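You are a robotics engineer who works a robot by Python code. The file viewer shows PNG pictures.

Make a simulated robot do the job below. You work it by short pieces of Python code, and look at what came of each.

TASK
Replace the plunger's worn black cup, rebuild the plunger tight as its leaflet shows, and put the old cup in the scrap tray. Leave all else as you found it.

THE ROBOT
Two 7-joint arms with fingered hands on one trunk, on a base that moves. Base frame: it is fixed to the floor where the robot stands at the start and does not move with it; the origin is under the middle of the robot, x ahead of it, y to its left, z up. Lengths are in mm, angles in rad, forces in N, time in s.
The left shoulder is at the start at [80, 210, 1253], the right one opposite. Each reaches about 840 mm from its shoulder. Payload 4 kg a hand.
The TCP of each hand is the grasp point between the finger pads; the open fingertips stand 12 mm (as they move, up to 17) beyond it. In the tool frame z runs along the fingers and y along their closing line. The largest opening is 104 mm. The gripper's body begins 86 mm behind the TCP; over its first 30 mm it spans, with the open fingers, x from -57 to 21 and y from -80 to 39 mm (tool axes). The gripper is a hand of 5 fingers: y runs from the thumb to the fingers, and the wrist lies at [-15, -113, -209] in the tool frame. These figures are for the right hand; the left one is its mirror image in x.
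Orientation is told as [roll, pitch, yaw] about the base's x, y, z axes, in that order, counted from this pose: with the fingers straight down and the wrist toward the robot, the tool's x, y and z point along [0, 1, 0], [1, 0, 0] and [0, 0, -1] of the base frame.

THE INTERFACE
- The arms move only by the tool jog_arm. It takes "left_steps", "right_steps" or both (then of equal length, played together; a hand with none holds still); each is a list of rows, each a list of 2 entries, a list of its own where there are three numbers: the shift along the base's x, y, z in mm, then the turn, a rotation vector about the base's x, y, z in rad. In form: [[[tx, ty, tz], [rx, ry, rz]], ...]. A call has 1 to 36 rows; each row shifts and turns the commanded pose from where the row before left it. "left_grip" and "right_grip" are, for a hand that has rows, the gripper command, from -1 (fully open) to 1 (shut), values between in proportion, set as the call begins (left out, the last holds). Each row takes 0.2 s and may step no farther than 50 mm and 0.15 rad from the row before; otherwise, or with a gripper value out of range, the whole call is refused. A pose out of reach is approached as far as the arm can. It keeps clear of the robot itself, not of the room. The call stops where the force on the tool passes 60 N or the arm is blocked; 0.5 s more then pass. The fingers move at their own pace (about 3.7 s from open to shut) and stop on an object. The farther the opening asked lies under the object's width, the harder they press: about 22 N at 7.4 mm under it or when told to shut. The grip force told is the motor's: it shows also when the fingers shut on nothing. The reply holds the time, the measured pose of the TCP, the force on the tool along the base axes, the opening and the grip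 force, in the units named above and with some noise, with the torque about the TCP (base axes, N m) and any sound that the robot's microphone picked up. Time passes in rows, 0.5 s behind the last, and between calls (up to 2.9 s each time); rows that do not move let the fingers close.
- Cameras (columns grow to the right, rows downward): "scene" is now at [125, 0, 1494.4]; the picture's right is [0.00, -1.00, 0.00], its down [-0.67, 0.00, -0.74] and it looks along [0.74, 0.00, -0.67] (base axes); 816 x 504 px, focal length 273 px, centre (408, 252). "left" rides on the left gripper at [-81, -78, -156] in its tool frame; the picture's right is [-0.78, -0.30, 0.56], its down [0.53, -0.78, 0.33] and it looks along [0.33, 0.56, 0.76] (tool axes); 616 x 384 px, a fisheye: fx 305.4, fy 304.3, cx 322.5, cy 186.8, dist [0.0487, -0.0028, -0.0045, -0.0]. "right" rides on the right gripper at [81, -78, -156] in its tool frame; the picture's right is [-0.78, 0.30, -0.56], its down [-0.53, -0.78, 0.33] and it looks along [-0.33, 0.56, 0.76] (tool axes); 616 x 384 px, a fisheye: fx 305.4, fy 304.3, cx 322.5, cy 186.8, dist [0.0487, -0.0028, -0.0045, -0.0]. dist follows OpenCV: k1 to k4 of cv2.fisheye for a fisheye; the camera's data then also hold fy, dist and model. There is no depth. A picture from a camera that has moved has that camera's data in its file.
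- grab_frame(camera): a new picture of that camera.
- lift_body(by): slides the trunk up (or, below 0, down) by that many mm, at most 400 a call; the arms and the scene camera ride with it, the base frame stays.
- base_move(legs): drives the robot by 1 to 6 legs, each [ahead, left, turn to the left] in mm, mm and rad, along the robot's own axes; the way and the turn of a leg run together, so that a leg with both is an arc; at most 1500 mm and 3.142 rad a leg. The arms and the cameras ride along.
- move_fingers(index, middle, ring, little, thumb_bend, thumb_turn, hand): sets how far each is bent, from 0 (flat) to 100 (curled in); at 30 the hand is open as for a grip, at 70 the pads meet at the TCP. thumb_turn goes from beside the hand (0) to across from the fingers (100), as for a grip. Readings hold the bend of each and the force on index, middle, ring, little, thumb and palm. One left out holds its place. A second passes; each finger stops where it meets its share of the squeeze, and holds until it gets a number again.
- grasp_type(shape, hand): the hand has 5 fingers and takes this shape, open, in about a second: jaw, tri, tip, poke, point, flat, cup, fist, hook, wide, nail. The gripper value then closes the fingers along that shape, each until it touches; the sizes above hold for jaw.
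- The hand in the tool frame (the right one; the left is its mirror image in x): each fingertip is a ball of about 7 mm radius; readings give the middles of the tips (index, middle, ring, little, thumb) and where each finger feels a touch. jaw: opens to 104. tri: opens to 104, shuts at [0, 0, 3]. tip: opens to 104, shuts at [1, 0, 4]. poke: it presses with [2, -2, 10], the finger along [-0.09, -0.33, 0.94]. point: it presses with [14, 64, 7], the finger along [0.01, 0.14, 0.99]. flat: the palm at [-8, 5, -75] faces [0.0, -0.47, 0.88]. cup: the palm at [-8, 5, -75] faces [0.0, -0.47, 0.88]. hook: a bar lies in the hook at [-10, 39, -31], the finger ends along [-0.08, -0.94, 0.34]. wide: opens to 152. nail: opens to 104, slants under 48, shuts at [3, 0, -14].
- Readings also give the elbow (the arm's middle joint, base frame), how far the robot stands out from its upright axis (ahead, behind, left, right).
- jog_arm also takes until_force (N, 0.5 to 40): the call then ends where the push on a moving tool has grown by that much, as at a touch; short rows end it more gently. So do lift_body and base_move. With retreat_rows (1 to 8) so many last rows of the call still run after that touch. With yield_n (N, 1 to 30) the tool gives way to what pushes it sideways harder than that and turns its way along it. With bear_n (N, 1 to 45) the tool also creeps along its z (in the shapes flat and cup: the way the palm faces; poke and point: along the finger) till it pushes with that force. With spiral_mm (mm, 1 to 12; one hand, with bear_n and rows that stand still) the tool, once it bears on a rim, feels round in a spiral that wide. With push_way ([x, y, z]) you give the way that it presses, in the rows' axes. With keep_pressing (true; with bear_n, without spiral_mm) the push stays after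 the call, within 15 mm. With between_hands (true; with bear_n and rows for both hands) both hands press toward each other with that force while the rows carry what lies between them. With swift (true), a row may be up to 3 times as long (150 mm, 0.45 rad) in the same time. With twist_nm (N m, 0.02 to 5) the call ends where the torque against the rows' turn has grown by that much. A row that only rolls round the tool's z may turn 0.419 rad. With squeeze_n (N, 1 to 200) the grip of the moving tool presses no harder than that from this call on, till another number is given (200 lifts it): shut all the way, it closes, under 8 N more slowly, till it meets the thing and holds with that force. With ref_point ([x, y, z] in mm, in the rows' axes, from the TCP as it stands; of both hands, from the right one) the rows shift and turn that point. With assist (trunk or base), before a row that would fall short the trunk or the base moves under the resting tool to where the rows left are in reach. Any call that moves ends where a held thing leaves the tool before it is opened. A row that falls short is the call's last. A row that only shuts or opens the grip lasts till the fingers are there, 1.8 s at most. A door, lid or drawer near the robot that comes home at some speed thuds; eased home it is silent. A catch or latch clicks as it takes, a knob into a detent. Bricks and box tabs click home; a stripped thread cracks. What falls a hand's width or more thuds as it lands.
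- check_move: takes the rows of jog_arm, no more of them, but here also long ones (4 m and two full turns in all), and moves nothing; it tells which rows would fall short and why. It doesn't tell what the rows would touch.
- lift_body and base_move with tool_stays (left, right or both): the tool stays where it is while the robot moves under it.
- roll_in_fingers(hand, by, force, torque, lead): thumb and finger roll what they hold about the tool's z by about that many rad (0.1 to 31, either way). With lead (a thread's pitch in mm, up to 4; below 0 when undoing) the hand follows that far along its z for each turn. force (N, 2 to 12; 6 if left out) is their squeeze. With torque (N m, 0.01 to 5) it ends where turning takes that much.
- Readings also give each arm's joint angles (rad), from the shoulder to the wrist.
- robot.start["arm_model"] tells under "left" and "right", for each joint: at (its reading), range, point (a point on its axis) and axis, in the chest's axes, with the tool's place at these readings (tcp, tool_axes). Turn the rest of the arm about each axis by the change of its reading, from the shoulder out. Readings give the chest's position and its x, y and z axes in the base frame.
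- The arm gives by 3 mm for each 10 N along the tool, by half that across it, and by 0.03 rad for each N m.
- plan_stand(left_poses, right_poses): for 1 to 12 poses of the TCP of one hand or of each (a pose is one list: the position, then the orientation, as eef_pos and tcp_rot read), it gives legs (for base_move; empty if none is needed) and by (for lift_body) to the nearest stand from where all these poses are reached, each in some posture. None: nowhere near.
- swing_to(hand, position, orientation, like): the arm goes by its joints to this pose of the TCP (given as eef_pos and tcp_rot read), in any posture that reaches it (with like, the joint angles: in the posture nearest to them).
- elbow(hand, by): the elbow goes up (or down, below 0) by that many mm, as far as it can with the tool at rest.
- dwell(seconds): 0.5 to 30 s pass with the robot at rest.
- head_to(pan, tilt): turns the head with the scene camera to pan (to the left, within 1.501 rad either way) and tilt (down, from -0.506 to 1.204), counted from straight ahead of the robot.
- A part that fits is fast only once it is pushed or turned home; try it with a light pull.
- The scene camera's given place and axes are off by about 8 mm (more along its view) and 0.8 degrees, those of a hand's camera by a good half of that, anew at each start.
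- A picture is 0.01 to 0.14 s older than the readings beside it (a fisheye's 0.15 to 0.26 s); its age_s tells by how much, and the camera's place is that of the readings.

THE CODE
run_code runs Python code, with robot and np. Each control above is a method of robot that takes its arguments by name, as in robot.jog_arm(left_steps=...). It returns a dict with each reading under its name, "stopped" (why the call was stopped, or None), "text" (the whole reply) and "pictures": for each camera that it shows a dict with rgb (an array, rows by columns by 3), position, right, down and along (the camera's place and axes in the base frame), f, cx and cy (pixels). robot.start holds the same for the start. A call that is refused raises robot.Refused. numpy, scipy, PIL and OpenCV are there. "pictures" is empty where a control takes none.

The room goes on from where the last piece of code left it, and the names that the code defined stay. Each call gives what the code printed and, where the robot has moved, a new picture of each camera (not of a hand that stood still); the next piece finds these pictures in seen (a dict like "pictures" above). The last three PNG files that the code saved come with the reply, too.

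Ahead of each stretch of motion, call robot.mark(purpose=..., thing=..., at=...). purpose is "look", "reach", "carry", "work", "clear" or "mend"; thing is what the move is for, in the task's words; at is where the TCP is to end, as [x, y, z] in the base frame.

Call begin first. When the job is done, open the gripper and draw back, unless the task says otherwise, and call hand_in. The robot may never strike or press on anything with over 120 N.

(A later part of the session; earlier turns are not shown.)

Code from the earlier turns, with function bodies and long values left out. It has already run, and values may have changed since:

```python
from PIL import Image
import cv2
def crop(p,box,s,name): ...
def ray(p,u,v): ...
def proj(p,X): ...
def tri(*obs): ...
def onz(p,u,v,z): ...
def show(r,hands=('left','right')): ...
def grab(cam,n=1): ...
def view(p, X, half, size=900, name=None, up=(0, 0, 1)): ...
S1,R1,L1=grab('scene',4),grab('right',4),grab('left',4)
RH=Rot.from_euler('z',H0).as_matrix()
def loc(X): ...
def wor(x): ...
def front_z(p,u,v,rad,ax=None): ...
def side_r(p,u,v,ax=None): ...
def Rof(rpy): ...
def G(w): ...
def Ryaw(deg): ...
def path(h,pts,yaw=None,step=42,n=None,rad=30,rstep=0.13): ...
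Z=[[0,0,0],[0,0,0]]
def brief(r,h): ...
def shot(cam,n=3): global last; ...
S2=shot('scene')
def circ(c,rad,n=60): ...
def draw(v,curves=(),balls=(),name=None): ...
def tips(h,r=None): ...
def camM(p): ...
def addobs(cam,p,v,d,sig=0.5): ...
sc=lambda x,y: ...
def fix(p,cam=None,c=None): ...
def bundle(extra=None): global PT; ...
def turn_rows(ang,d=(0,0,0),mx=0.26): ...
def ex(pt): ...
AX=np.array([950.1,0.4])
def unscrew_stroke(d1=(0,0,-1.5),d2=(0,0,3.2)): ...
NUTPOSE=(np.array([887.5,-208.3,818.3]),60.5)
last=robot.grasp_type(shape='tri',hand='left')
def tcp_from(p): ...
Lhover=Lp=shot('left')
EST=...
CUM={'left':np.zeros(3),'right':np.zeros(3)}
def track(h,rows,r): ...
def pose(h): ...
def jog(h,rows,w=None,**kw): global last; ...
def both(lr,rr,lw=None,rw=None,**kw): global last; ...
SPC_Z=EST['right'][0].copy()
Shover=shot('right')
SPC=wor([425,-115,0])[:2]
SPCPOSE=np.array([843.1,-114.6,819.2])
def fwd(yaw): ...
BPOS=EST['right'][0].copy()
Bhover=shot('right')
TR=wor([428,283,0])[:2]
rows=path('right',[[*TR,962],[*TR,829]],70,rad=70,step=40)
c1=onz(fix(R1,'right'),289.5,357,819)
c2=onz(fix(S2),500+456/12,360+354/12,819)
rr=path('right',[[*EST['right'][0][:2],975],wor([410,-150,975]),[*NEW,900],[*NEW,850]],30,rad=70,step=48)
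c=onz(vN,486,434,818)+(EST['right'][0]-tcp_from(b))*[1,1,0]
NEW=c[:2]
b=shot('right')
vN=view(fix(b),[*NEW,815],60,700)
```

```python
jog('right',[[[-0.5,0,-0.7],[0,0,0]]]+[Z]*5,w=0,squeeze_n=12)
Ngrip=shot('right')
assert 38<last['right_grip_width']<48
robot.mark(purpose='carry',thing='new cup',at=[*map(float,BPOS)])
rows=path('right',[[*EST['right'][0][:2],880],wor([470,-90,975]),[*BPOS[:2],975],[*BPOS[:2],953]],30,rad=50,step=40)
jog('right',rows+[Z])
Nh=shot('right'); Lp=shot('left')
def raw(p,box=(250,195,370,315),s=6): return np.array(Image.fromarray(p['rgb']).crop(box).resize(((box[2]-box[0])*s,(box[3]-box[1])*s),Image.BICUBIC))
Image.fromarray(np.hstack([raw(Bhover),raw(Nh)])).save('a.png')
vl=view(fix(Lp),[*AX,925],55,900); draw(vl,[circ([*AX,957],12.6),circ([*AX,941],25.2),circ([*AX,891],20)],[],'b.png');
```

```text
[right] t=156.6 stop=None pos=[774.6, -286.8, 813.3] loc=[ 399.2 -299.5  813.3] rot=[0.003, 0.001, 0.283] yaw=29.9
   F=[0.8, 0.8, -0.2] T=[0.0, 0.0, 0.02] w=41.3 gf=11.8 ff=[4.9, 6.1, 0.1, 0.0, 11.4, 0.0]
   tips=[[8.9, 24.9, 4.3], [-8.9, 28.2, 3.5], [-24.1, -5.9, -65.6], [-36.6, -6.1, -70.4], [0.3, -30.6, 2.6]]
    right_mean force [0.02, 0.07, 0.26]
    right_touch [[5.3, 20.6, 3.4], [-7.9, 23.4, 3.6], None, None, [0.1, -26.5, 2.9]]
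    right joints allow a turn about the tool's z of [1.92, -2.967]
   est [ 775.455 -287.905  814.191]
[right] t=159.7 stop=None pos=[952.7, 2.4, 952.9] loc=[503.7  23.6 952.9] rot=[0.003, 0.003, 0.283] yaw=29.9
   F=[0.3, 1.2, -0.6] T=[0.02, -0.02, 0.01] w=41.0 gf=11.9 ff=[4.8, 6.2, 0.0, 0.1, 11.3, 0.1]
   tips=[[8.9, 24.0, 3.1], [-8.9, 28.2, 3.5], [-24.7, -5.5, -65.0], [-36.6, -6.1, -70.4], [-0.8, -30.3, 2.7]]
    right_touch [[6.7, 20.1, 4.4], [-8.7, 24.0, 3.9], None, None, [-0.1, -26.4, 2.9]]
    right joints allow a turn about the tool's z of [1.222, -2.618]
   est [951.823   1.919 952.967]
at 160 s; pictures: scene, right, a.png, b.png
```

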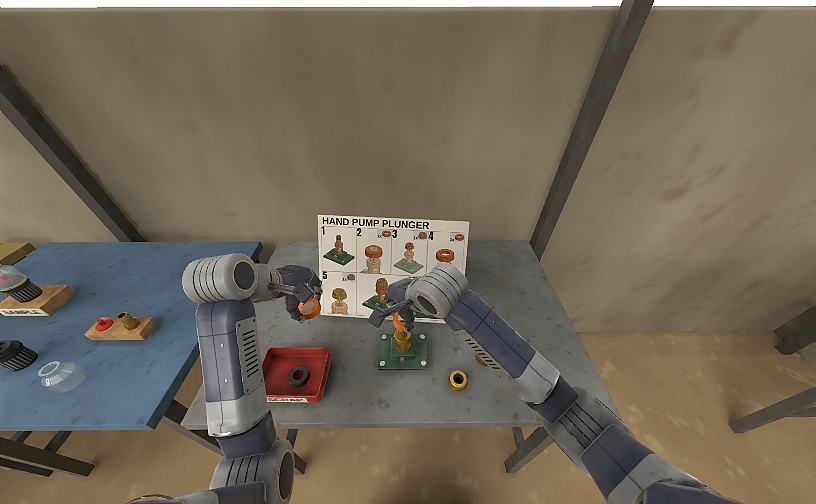

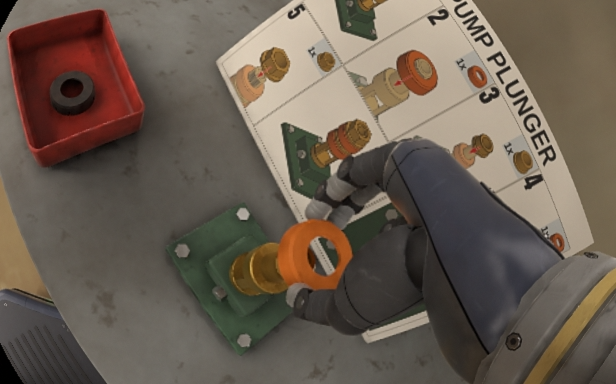

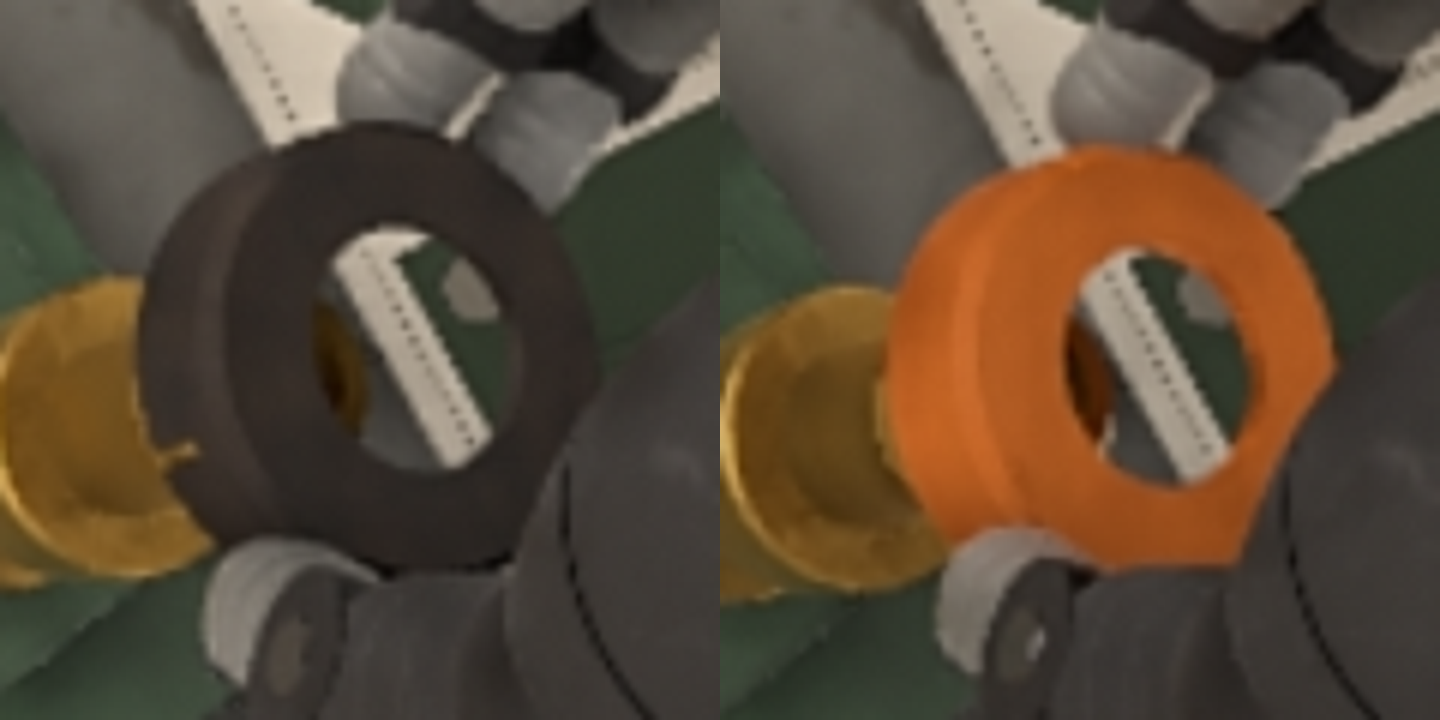

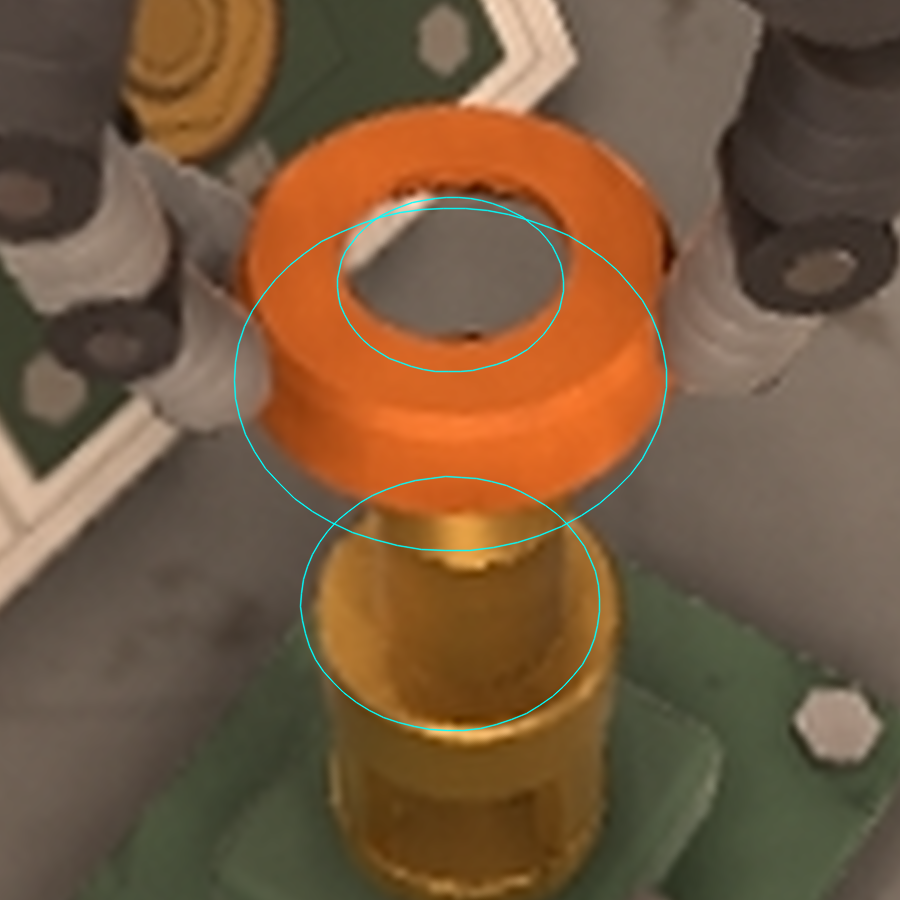

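```python
from scipy.spatial import ConvexHull
def omask(v):
    a=cv2.GaussianBlur(v['rgb'],(0,0),1.5).astype(float)
    s=(a[...,0]-a[...,1]*1.55)
    return (s>14).astype(np.uint8)
vr=view(fix(Nh),[*AX,945],45,700); vl=view(fix(Lp),[*AX,945],45,700); vt=view(fix(b),[*NEW,810],45,700); vg=view(fix(Ngrip),[*NEW,810],45,700)
ims=[]
for v in (vr,vl,vt,vg):
    im=v['rgb'].copy(); cs,_=cv2.findContours(omask(v),cv2.RETR_CCOMP,cv2.CHAIN_APPROX_NONE); cv2.drawContours(im,cs,-1,(0,255,255),1); ims.append(im)
Image.fromarray(np.vstack([np.hstack(ims[:2]),np.hstack(ims[2:])])).save('a.png')
```

```text
at 160 s; pictures: a.png
```

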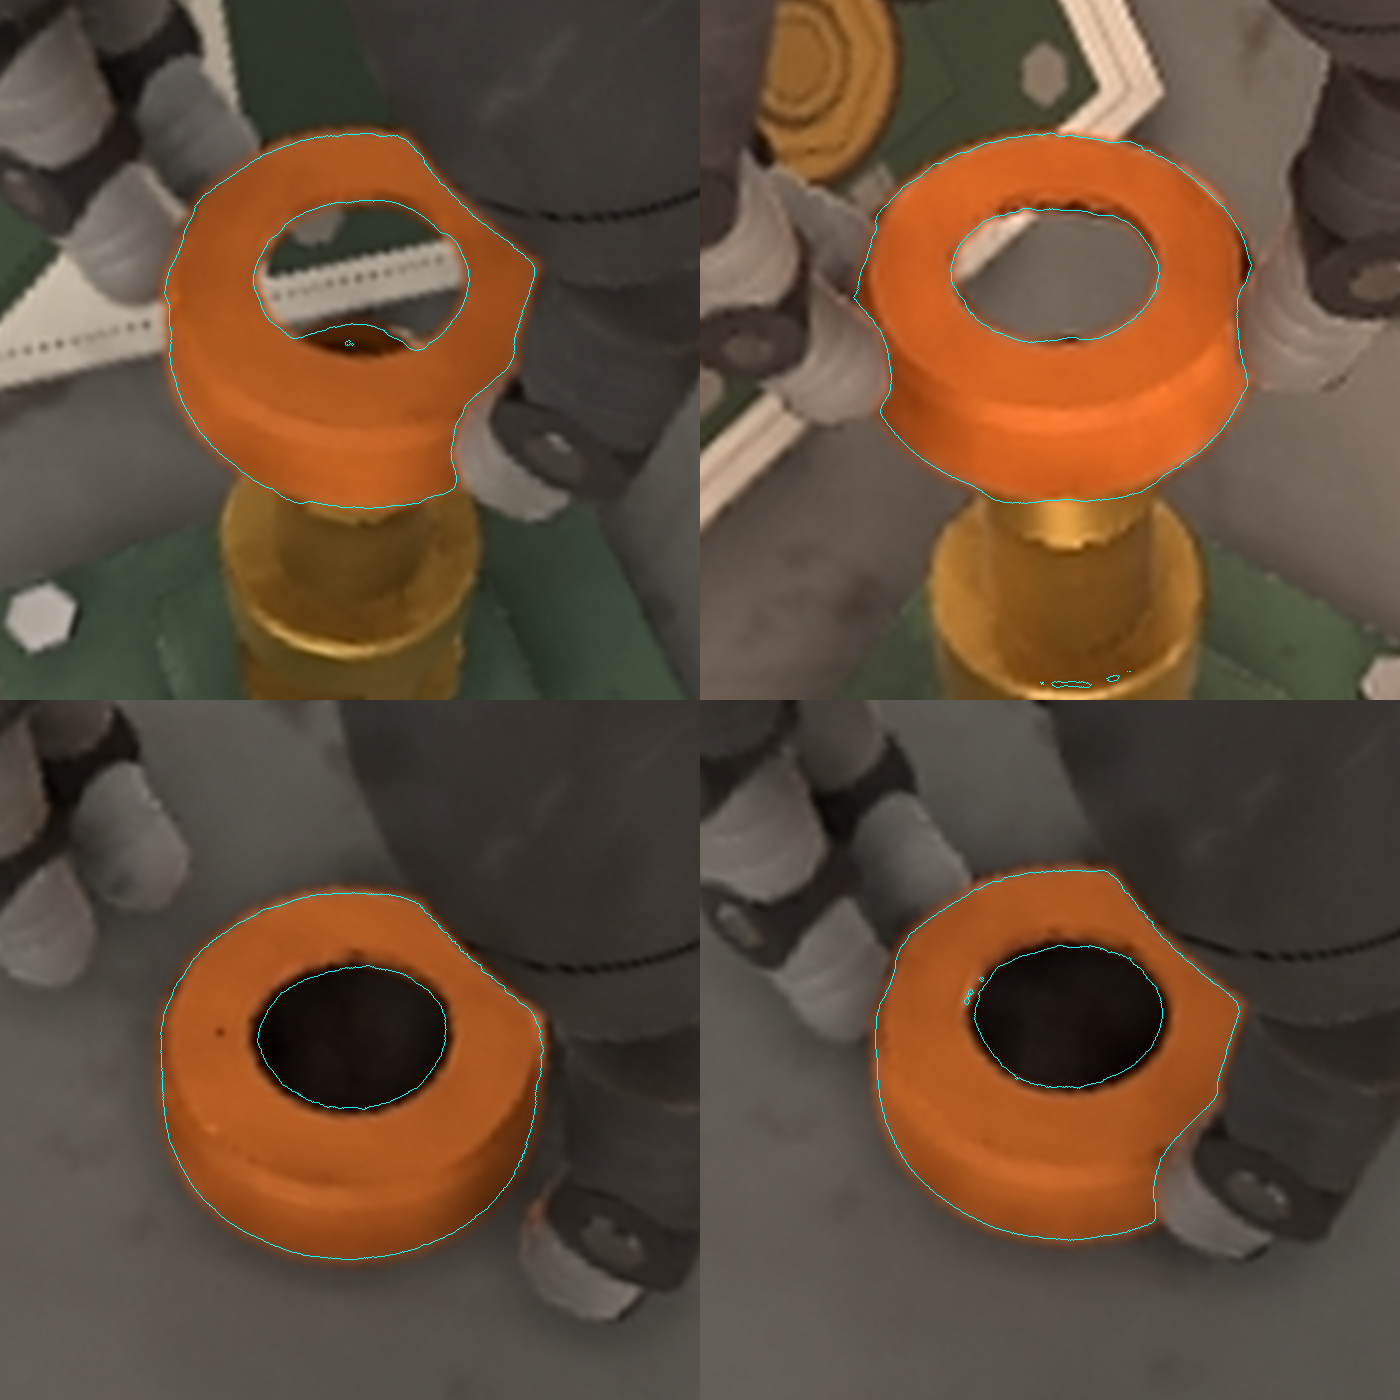

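```python
d=RH@np.array([-2.5,2.4,0])
rows=[[[float(d[0]/2),float(d[1]/2),-4],[0,0,0]]]*2+[[[0,0,-4],[0,0,0]]]*2+[[[0,0,-2.5],[0,0,0]]]*4+[[[0,0,-4],[0,0,0]]]*6+[[[0,0,-2],[0,0,0]]]*10
jog('right',rows,until_force=5)
Rp=shot('right'); Lp=shot('left')
Image.fromarray(np.hstack([draw(view(fix(p),[*AX,905],55,700),[circ([*AX,877.5],25.2)[::1]],[]) for p in (Rp,Lp)])).save('a.png')
```

```text
[right] t=164.5 stop=stopped in row 22 (right hand): the force on the tool changed by as much as was asked; the commanded pose now lies on the row's line, as far along as the tool got pos=[949.7, 5.9, 892.5] loc=[500.   26.3 892.5] rot=[0.003, 0.001, 0.283] yaw=29.9
   F=[-0.2, 2.1, 1.7] T=[-0.02, 0.01, -0.01] w=40.7 gf=11.8 ff=[4.9, 7.0, 0.0, 0.0, 11.8, 0.0]
   tips=[[8.9, 24.0, 3.1], [-8.9, 28.2, 3.5], [-24.5, -4.0, -65.8], [-36.6, -6.1, -70.4], [-0.8, -30.3, 2.7]]
    right_touch [[5.4, 19.9, 3.8], [-8.3, 24.7, 4.3], None, None, [-1.0, -26.5, 3.2]]
    right joints allow a turn about the tool's z of [2.618, -2.443]
    stopped in row 22 (right hand) the force on the tool changed by as much as was asked; the commanded pose now lies on the row's line, as far along as the tool got
   est [949.7   5.9 892.5]
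at 165 s; pictures: scene, right, a.png
```

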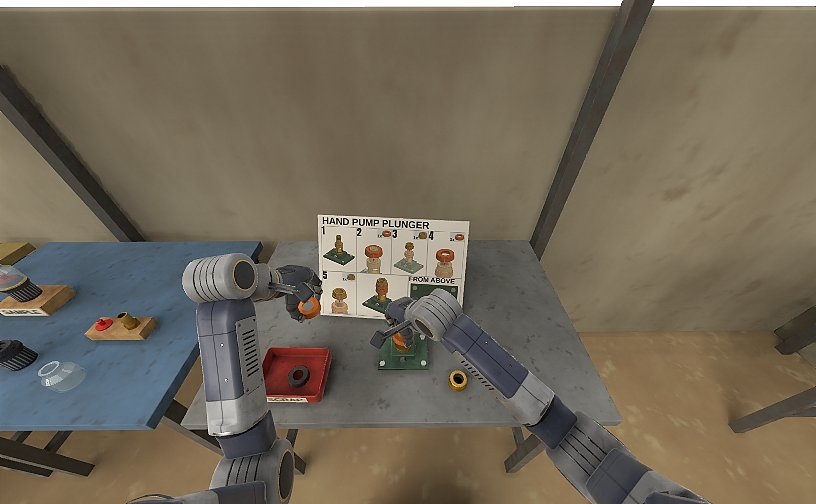

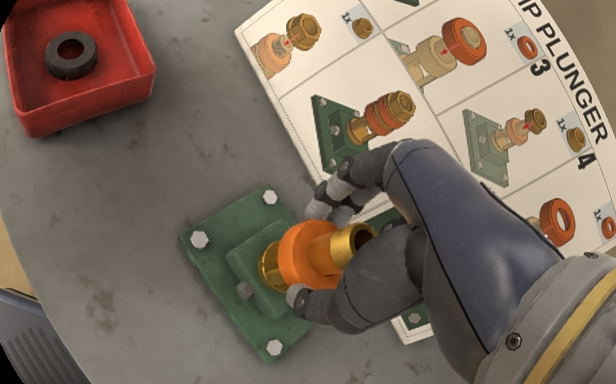

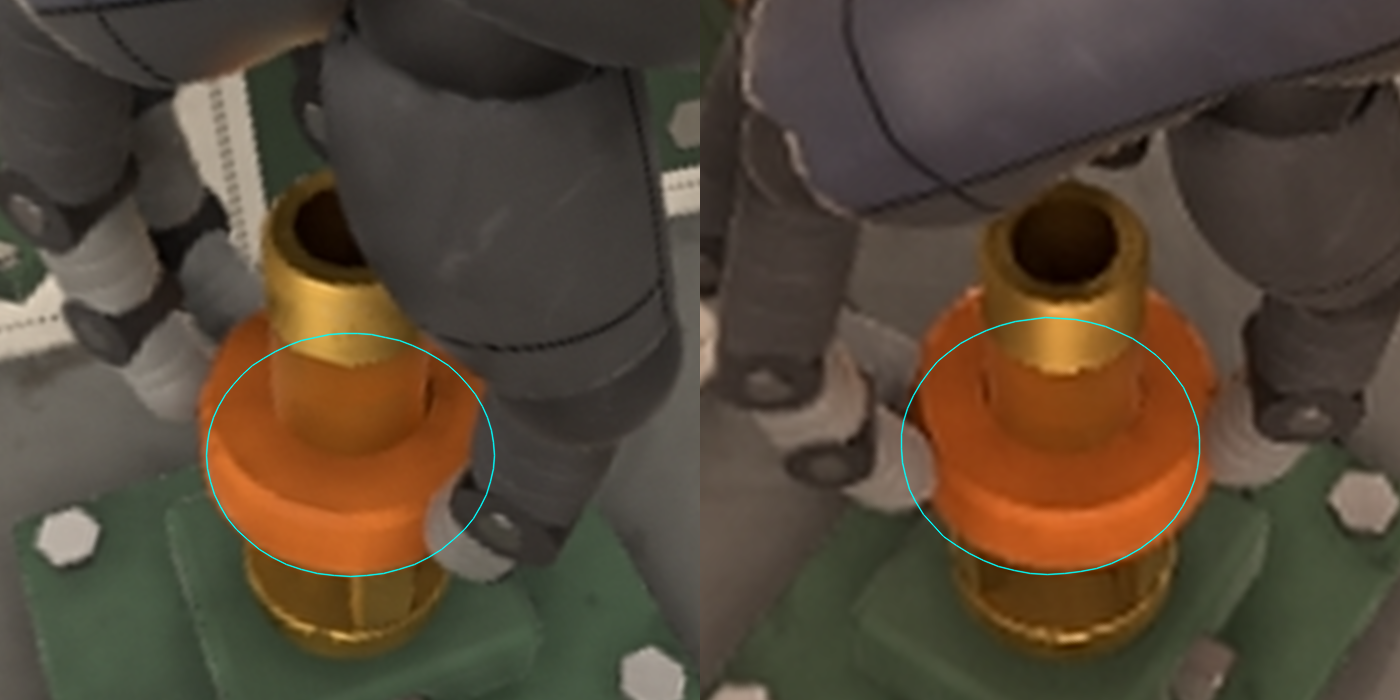

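```python
robot.mark(purpose='clear',thing='new cup',at=[949.7,5.,892.])
jog('right',[Z],w=66)
robot.mark(purpose='reach',thing='plunger spacer',at=[*map(float,SPCPOSE)])
rows=path('right',[[949.9,4,972],[*SPCPOSE[:2],972],SPCPOSE],30,rad=25,step=36)
jog('right',rows+[Z])
b=shot('right'); Lp=shot('left'); vs=view(fix(b),[*SPC,815],55,700)
Image.fromarray(np.hstack([draw(vs,[circ([*(tcp_from(b)[:2]-fwd(30)*2),821],20)],tips('right')),view(fix(Lp),[*AX,905],55,700)['rgb']])).save('a.png')
```

```text
[right] t=166.0 stop=None pos=[950.1, 4.1, 891.7] loc=[500.8  24.7 891.7] rot=[0.003, 0.001, 0.283] yaw=29.9
   F=[0.7, -0.3, -0.2] T=[-0.01, 0.0, 0.02] w=67.0 gf=0.0 ff=[0.1, 0.1, 0.0, 0.0, 0.0, 0.1]
   tips=[[9.3, 38.9, 3.5], [-9.4, 39.5, 3.7], [-24.9, -7.5, -56.9], [-37.0, -8.0, -64.3], [-1.2, -42.2, 3.6]]
    right_mean force [-0.18, 0.45, 1.0]
    right joints allow a turn about the tool's z of [2.618, -2.443]
   est [949.914   4.937 892.072]
[right] t=169.0 stop=None pos=[843.4, -115.7, 819.2] loc=[ 425.5 -117.   819.2] rot=[0.003, 0.003, 0.285] yaw=30.0
   F=[0.1, 0.5, 0.6] T=[-0.01, -0.01, 0.01] w=67.2 gf=0.1 ff=[0.0, 0.1, 0.0, 0.0, 0.0, 0.0]
   tips=[[9.3, 38.9, 3.5], [-9.4, 39.5, 3.7], [-24.5, -7.0, -54.6], [-36.2, -7.4, -62.1], [0.4, -41.9, 2.7]]
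    right joints allow a turn about the tool's z of [2.094, -3.316]
   est [ 843.222 -115.047  819.2  ]
at 169 s; pictures: scene, right, a.png
```

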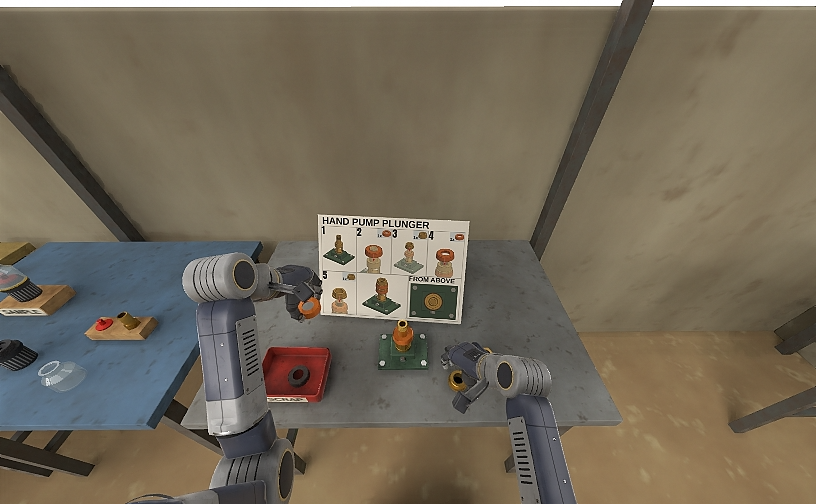

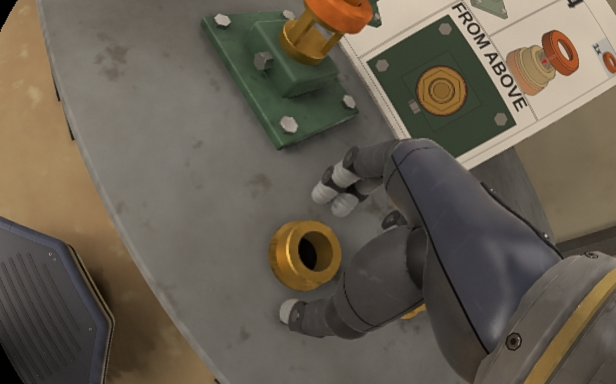

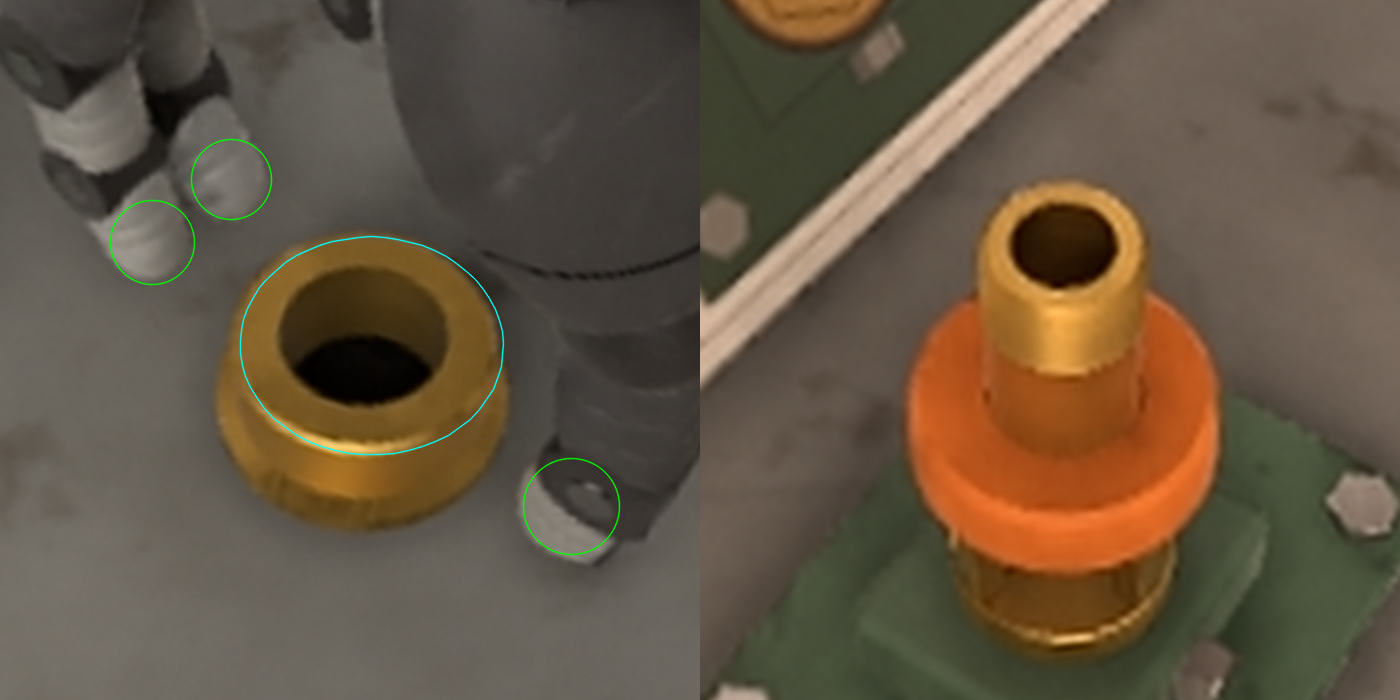

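```python
jog('right',[Z]*7,w=0,squeeze_n=15)
assert 28<last['right_grip_width']<38
robot.mark(purpose='carry',thing='plunger spacer',at=[*map(float,SPC_Z)])
rows=path('right',[[*EST['right'][0][:2],976],[*SPC_Z[:2],976],[*SPC_Z[:2],959]],30,rad=50,step=36)
jog('right',rows+[Z])
Sh=shot('right'); Lp=shot('left')
Image.fromarray(np.hstack([raw(Shover),raw(Sh)])).save('a.png')
def twoview(a,b,z=935,name='b.png'):
    ims=[]
    for p in (a,b):
        im=view(fix(p),[*AX,z],50,750)['rgb'].copy(); im[::4,375]=(0,255,255); ims.append(im)
    Image.fromarray(np.hstack(ims)).save(name)
twoview(Sh,Lp,920)
```

```text
[right] t=171.9 stop=None pos=[843.0, -116.0, 821.1] loc=[ 425.2 -117.4  821.1] rot=[0.003, 0.001, 0.283] yaw=29.9
   F=[1.2, -0.2, 0.2] T=[-0.03, 0.01, -0.01] w=31.8 gf=14.9 ff=[6.8, 7.5, 0.1, 0.0, 14.2, 0.0]
   tips=[[9.2, 21.9, 3.9], [-8.4, 22.2, 4.1], [-25.5, -6.7, -65.1], [-37.3, -6.2, -70.4], [-0.3, -27.0, 3.2]]
    right_mean force [0.09, -0.08, 0.2]
    right_touch [[7.7, 17.3, 4.4], [-7.6, 17.1, 4.1], None, None, [-0.6, -22.3, 2.9]]
    right joints allow a turn about the tool's z of [2.094, -3.316]
   est [ 843.143 -115.388  819.879]
[right] t=174.6 stop=None pos=[948.7, 1.4, 959.2] loc=[500.1  21.7 959.2] rot=[0.005, 0.003, 0.283] yaw=29.9
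   F=[0.0, 0.5, -2.1] T=[0.01, -0.01, 0.02] w=32.1 gf=14.7 ff=[7.7, 6.5, 0.1, 0.0, 14.6, 0.0]
   tips=[[9.2, 21.9, 3.9], [-9.4, 20.7, 3.6], [-25.7, -4.6, -65.3], [-37.3, -6.2, -70.4], [-0.3, -27.0, 3.2]]
    right_touch [[8.2, 16.8, 3.5], [-6.8, 17.1, 3.6], None, None, [-0.4, -21.4, 2.6]]
    right joints allow a turn about the tool's z of [1.222, -2.618]
   est [949.733   0.761 959.067]
at 175 s; pictures: scene, right, a.png, b.png
```

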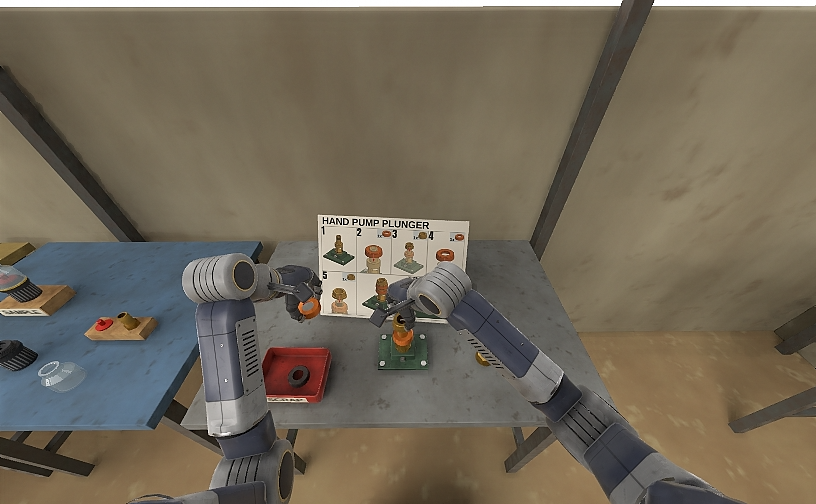

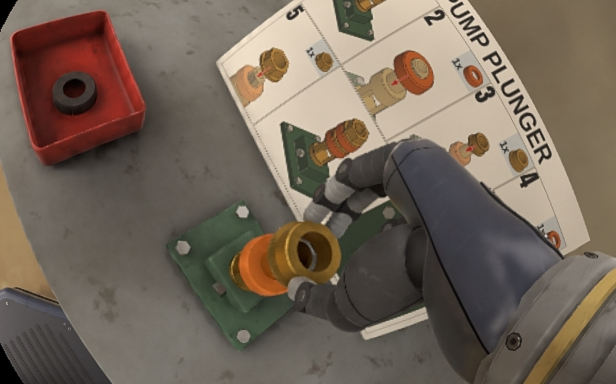

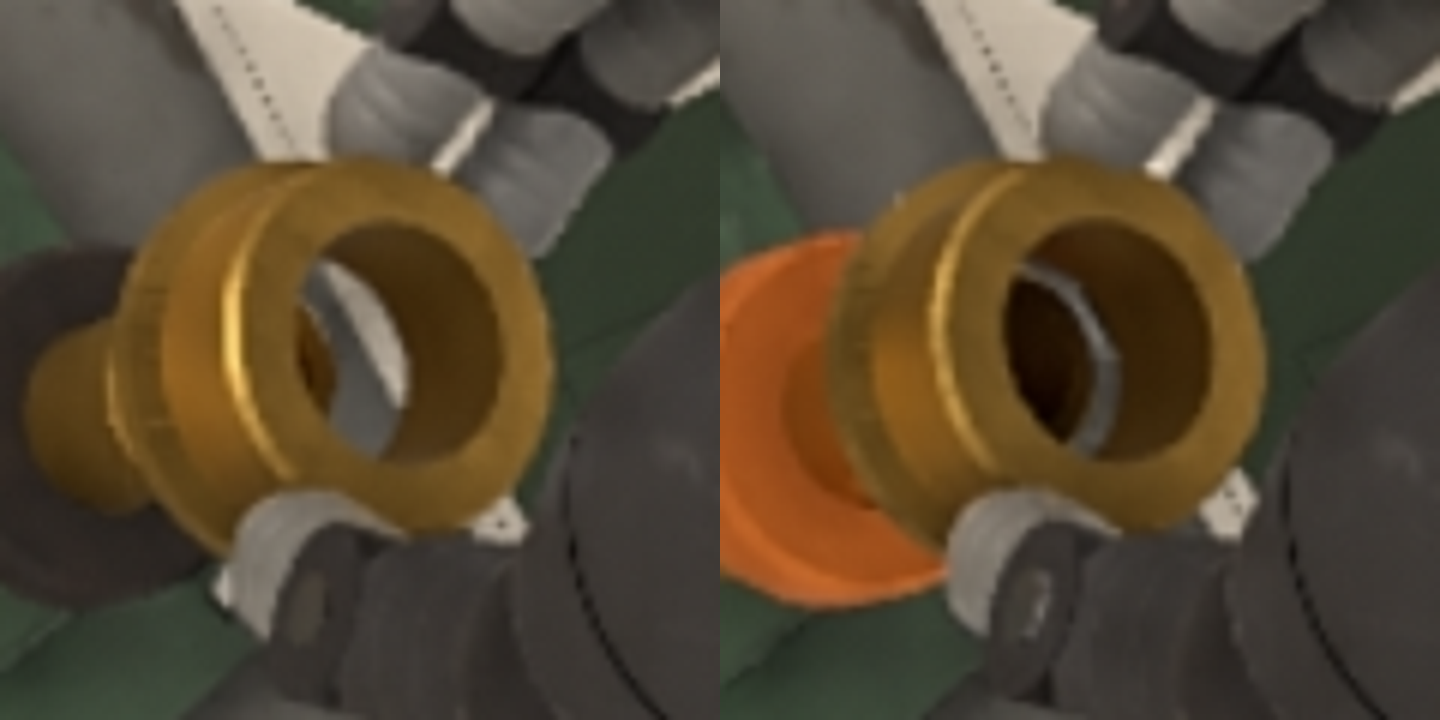

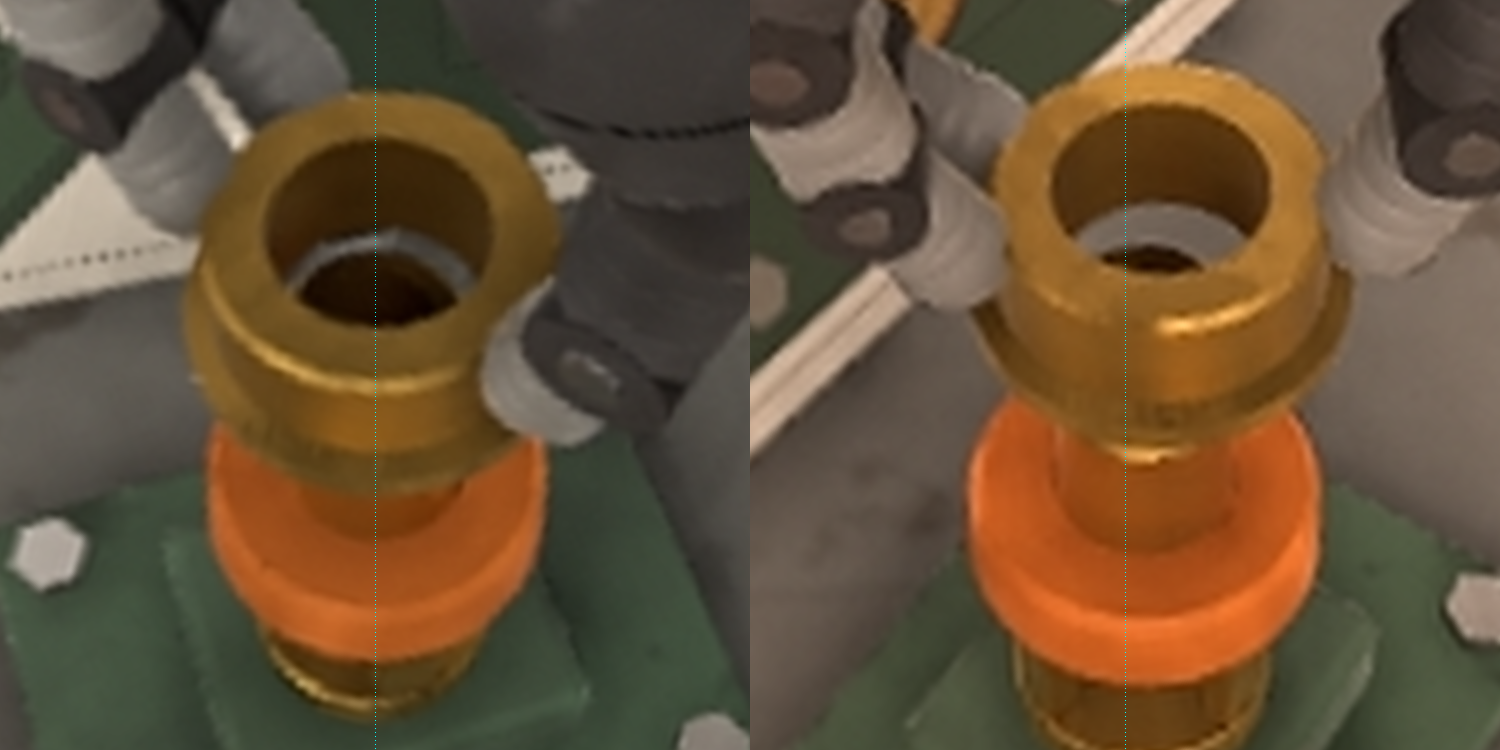

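```python
d=RH@np.array([1.8,-0.6,0])
rows=[[[float(d[0]),float(d[1]),-2],[0,0,0]]]+[[[0,0,-2.5],[0,0,0]]]*4+[[[0,0,-4],[0,0,0]]]*7+[[[0,0,-2],[0,0,0]]]*7
jog('right',rows,until_force=6)
Rp=shot('right'); Lp=shot('left'); twoview(Rp,Lp,905,'a.png')
```

```text
[right] t=178.6 stop=stopped in row 18 (right hand): the force on the tool changed by as much as was asked; the commanded pose now lies on the row's line, as far along as the tool got pos=[952.7, 0.0, 913.1] loc=[504.3  21.3 913.1] rot=[0.005, 0.001, 0.283] yaw=29.9
   F=[-0.3, 0.4, -0.7] T=[-0.01, 0.0, -0.01] w=32.6 gf=15.1 ff=[7.4, 7.3, 0.0, 0.1, 14.7, 0.1]
   tips=[[9.5, 21.0, 3.2], [-9.4, 20.7, 3.6], [-25.7, -4.6, -65.3], [-37.3, -6.2, -70.4], [-0.3, -27.0, 3.2]]
    right_touch [[7.5, 17.4, 4.4], [-7.0, 17.1, 3.6], None, None, [0.4, -21.7, 2.7]]
    right joints allow a turn about the tool's z of [1.571, -2.443]
    stopped in row 18 (right hand) the force on the tool changed by as much as was asked; the commanded pose now lies on the row's line, as far along as the tool got
   est [952.7   0.  913.1]
at 179 s; pictures: scene, right, a.png
```

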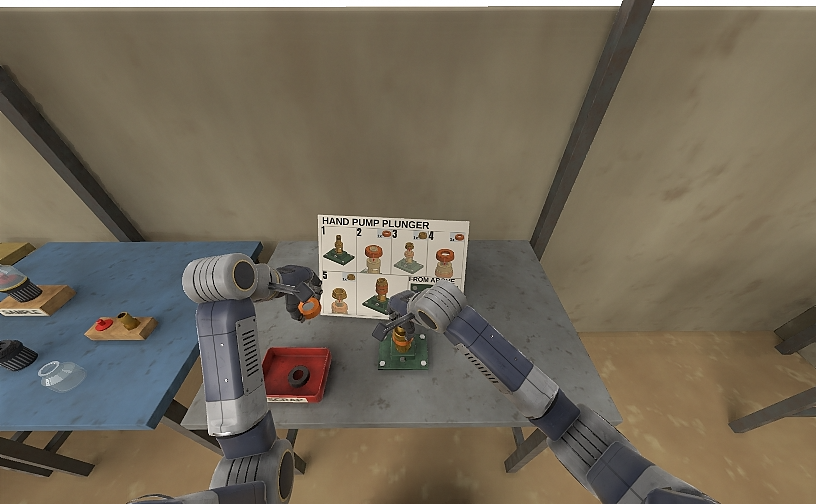

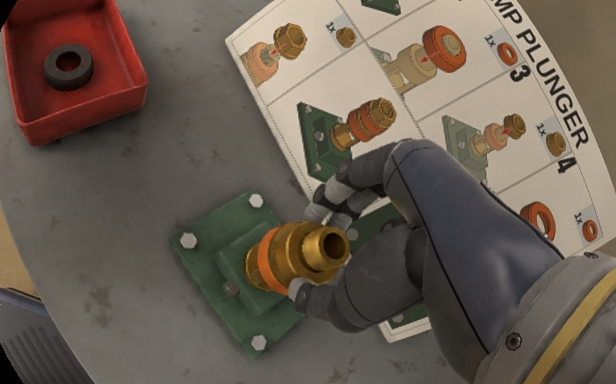

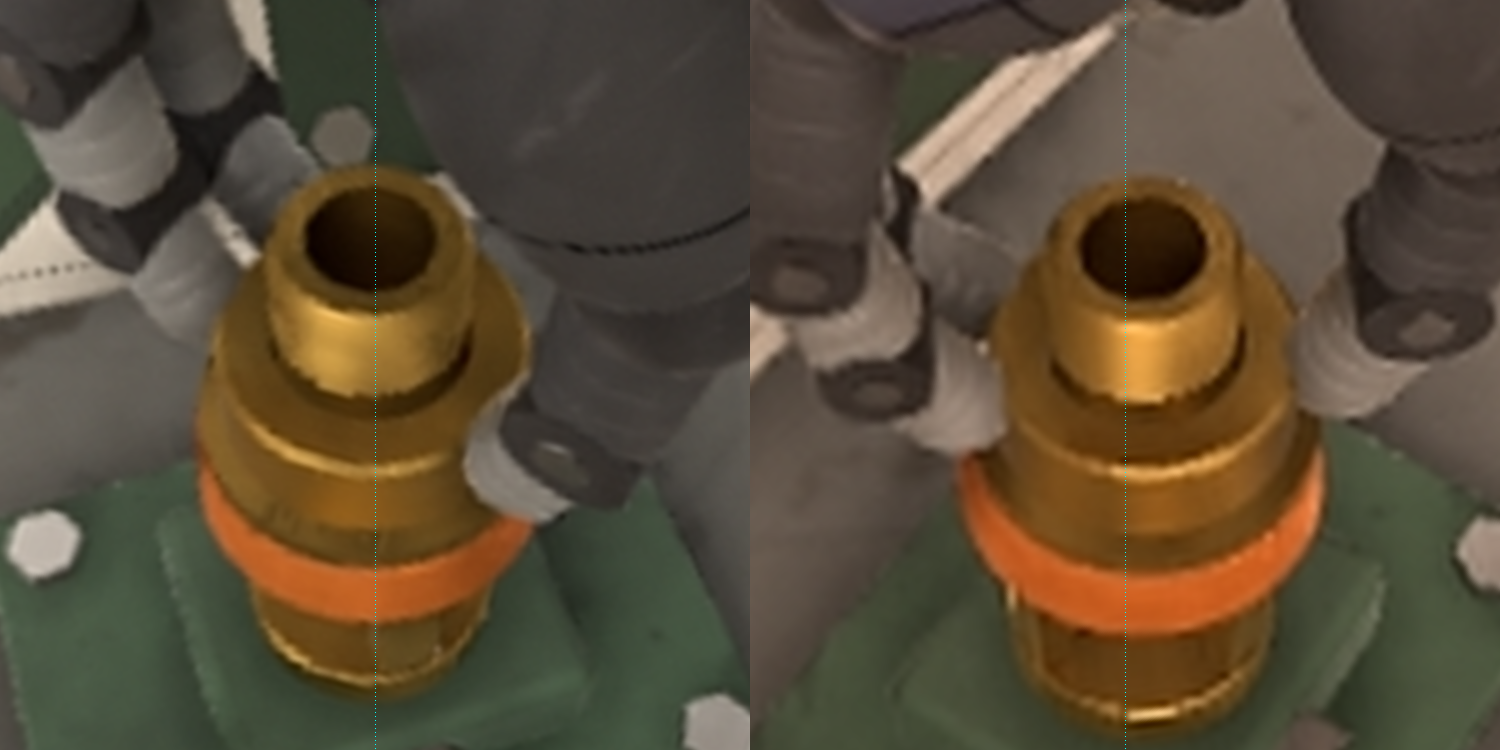

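```python
robot.mark(purpose='clear',thing='plunger spacer',at=[952.,0.,913.])
jog('right',[Z],w=58)
LH=EST['left'][0]-CUM['left']; print(LH)
robot.mark(purpose='carry',thing='upper orange cup',at=[*map(float,LH[:2]),913.])
both([Z]*4+path('left',[[*LH[:2],985],LH],-30,step=32)+[Z],path('right',[[*EST['right'][0][:2],972],[*NUTPOSE[0][:2],972]],20,rad=25,step=34))
Lp=shot('left'); Rp=shot('right')
Image.fromarray(np.hstack([raw(Lhover,(280,190,480,360),4),raw(Lp,(280,190,480,360),4)])).save('a.png')
twoview(Lp,Rp,925)
for p in (Lp,Rp): print(RH.T@view(fix(p),[*AX,925],50,10)['right'])
```

```text
[right] t=180.4 stop=None pos=[951.3, 0.9, 913.5] loc=[502.7  21.8 913.5] rot=[0.003, 0.001, 0.283] yaw=29.9
   F=[0.8, 0.2, -0.2] T=[0.01, 0.01, 0.04] w=57.8 gf=0.1 ff=[0.0, 0.1, 0.0, 0.0, 0.0, 0.1]
   tips=[[9.6, 35.0, 3.6], [-9.2, 36.0, 3.7], [-25.7, -6.7, -56.8], [-36.4, -8.2, -63.5], [0.3, -37.2, 2.7]]
    right_mean force [0.0, -0.03, 0.1]
    right joints allow a turn about the tool's z of [1.571, -2.443]
   est [951.951   0.481 913.314]
[949.719  -2.281 951.42 ]
[left] t=183.9 stop=None pos=[948.2, -4.1, 951.4] loc=[500.9  16.2 951.4] rot=[-0.001, -0.008, -0.761] yaw=-29.9
   F=[0.6, 0.6, -0.5] T=[-0.02, 0.04, 0.0] w=41.6 gf=12.3 ff=[5.7, 5.2, 0.0, 0.0, 10.7, 0.0]
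   tips=[[-9.3, 26.8, 3.7], [9.0, 27.8, 4.2], [24.9, -4.2, -64.8], [36.6, -5.9, -70.7], [0.3, -31.1, 2.3]]
    left_touch [[-8.0, 22.3, 5.0], [6.7, 22.6, 5.2], None, None, [0.6, -26.2, 2.5]]
    left joints allow a turn about the tool's z of [3.142, -3.142]
[right] t=183.9 stop=None pos=[886.2, -211.8, 972.7] loc=[ 489.8 -200.2  972.7] rot=[0.004, 0.001, 0.11] yaw=20.0
   F=[-0.6, 0.0, -0.2] T=[0.01, 0.01, 0.01] w=57.2 gf=0.1 ff=[0.0, 0.0, 0.0, 0.1, 0.0, 0.0]
   tips=[[9.0, 36.2, 3.7], [-9.2, 36.0, 3.7], [-25.7, -6.8, -54.9], [-36.6, -7.8, -62.2], [0.3, -37.2, 2.7]]
    right joints allow a turn about the tool's z of [1.222, -3.316]
{'left': [array([949.45 ,  -2.602, 951.417]), 0.1765170165185199, np.float64(-29.999999999999993)], 'right': [array([ 886.972, -209.723,  972.285]), 0.4064872325741891, np.float64(19.999999999999993)]}
[ 0.327 -0.945  0.   ]
[ 0.845 -0.535  0.   ]
at 184 s; pictures: scene, right, left, a.png, b.png
```

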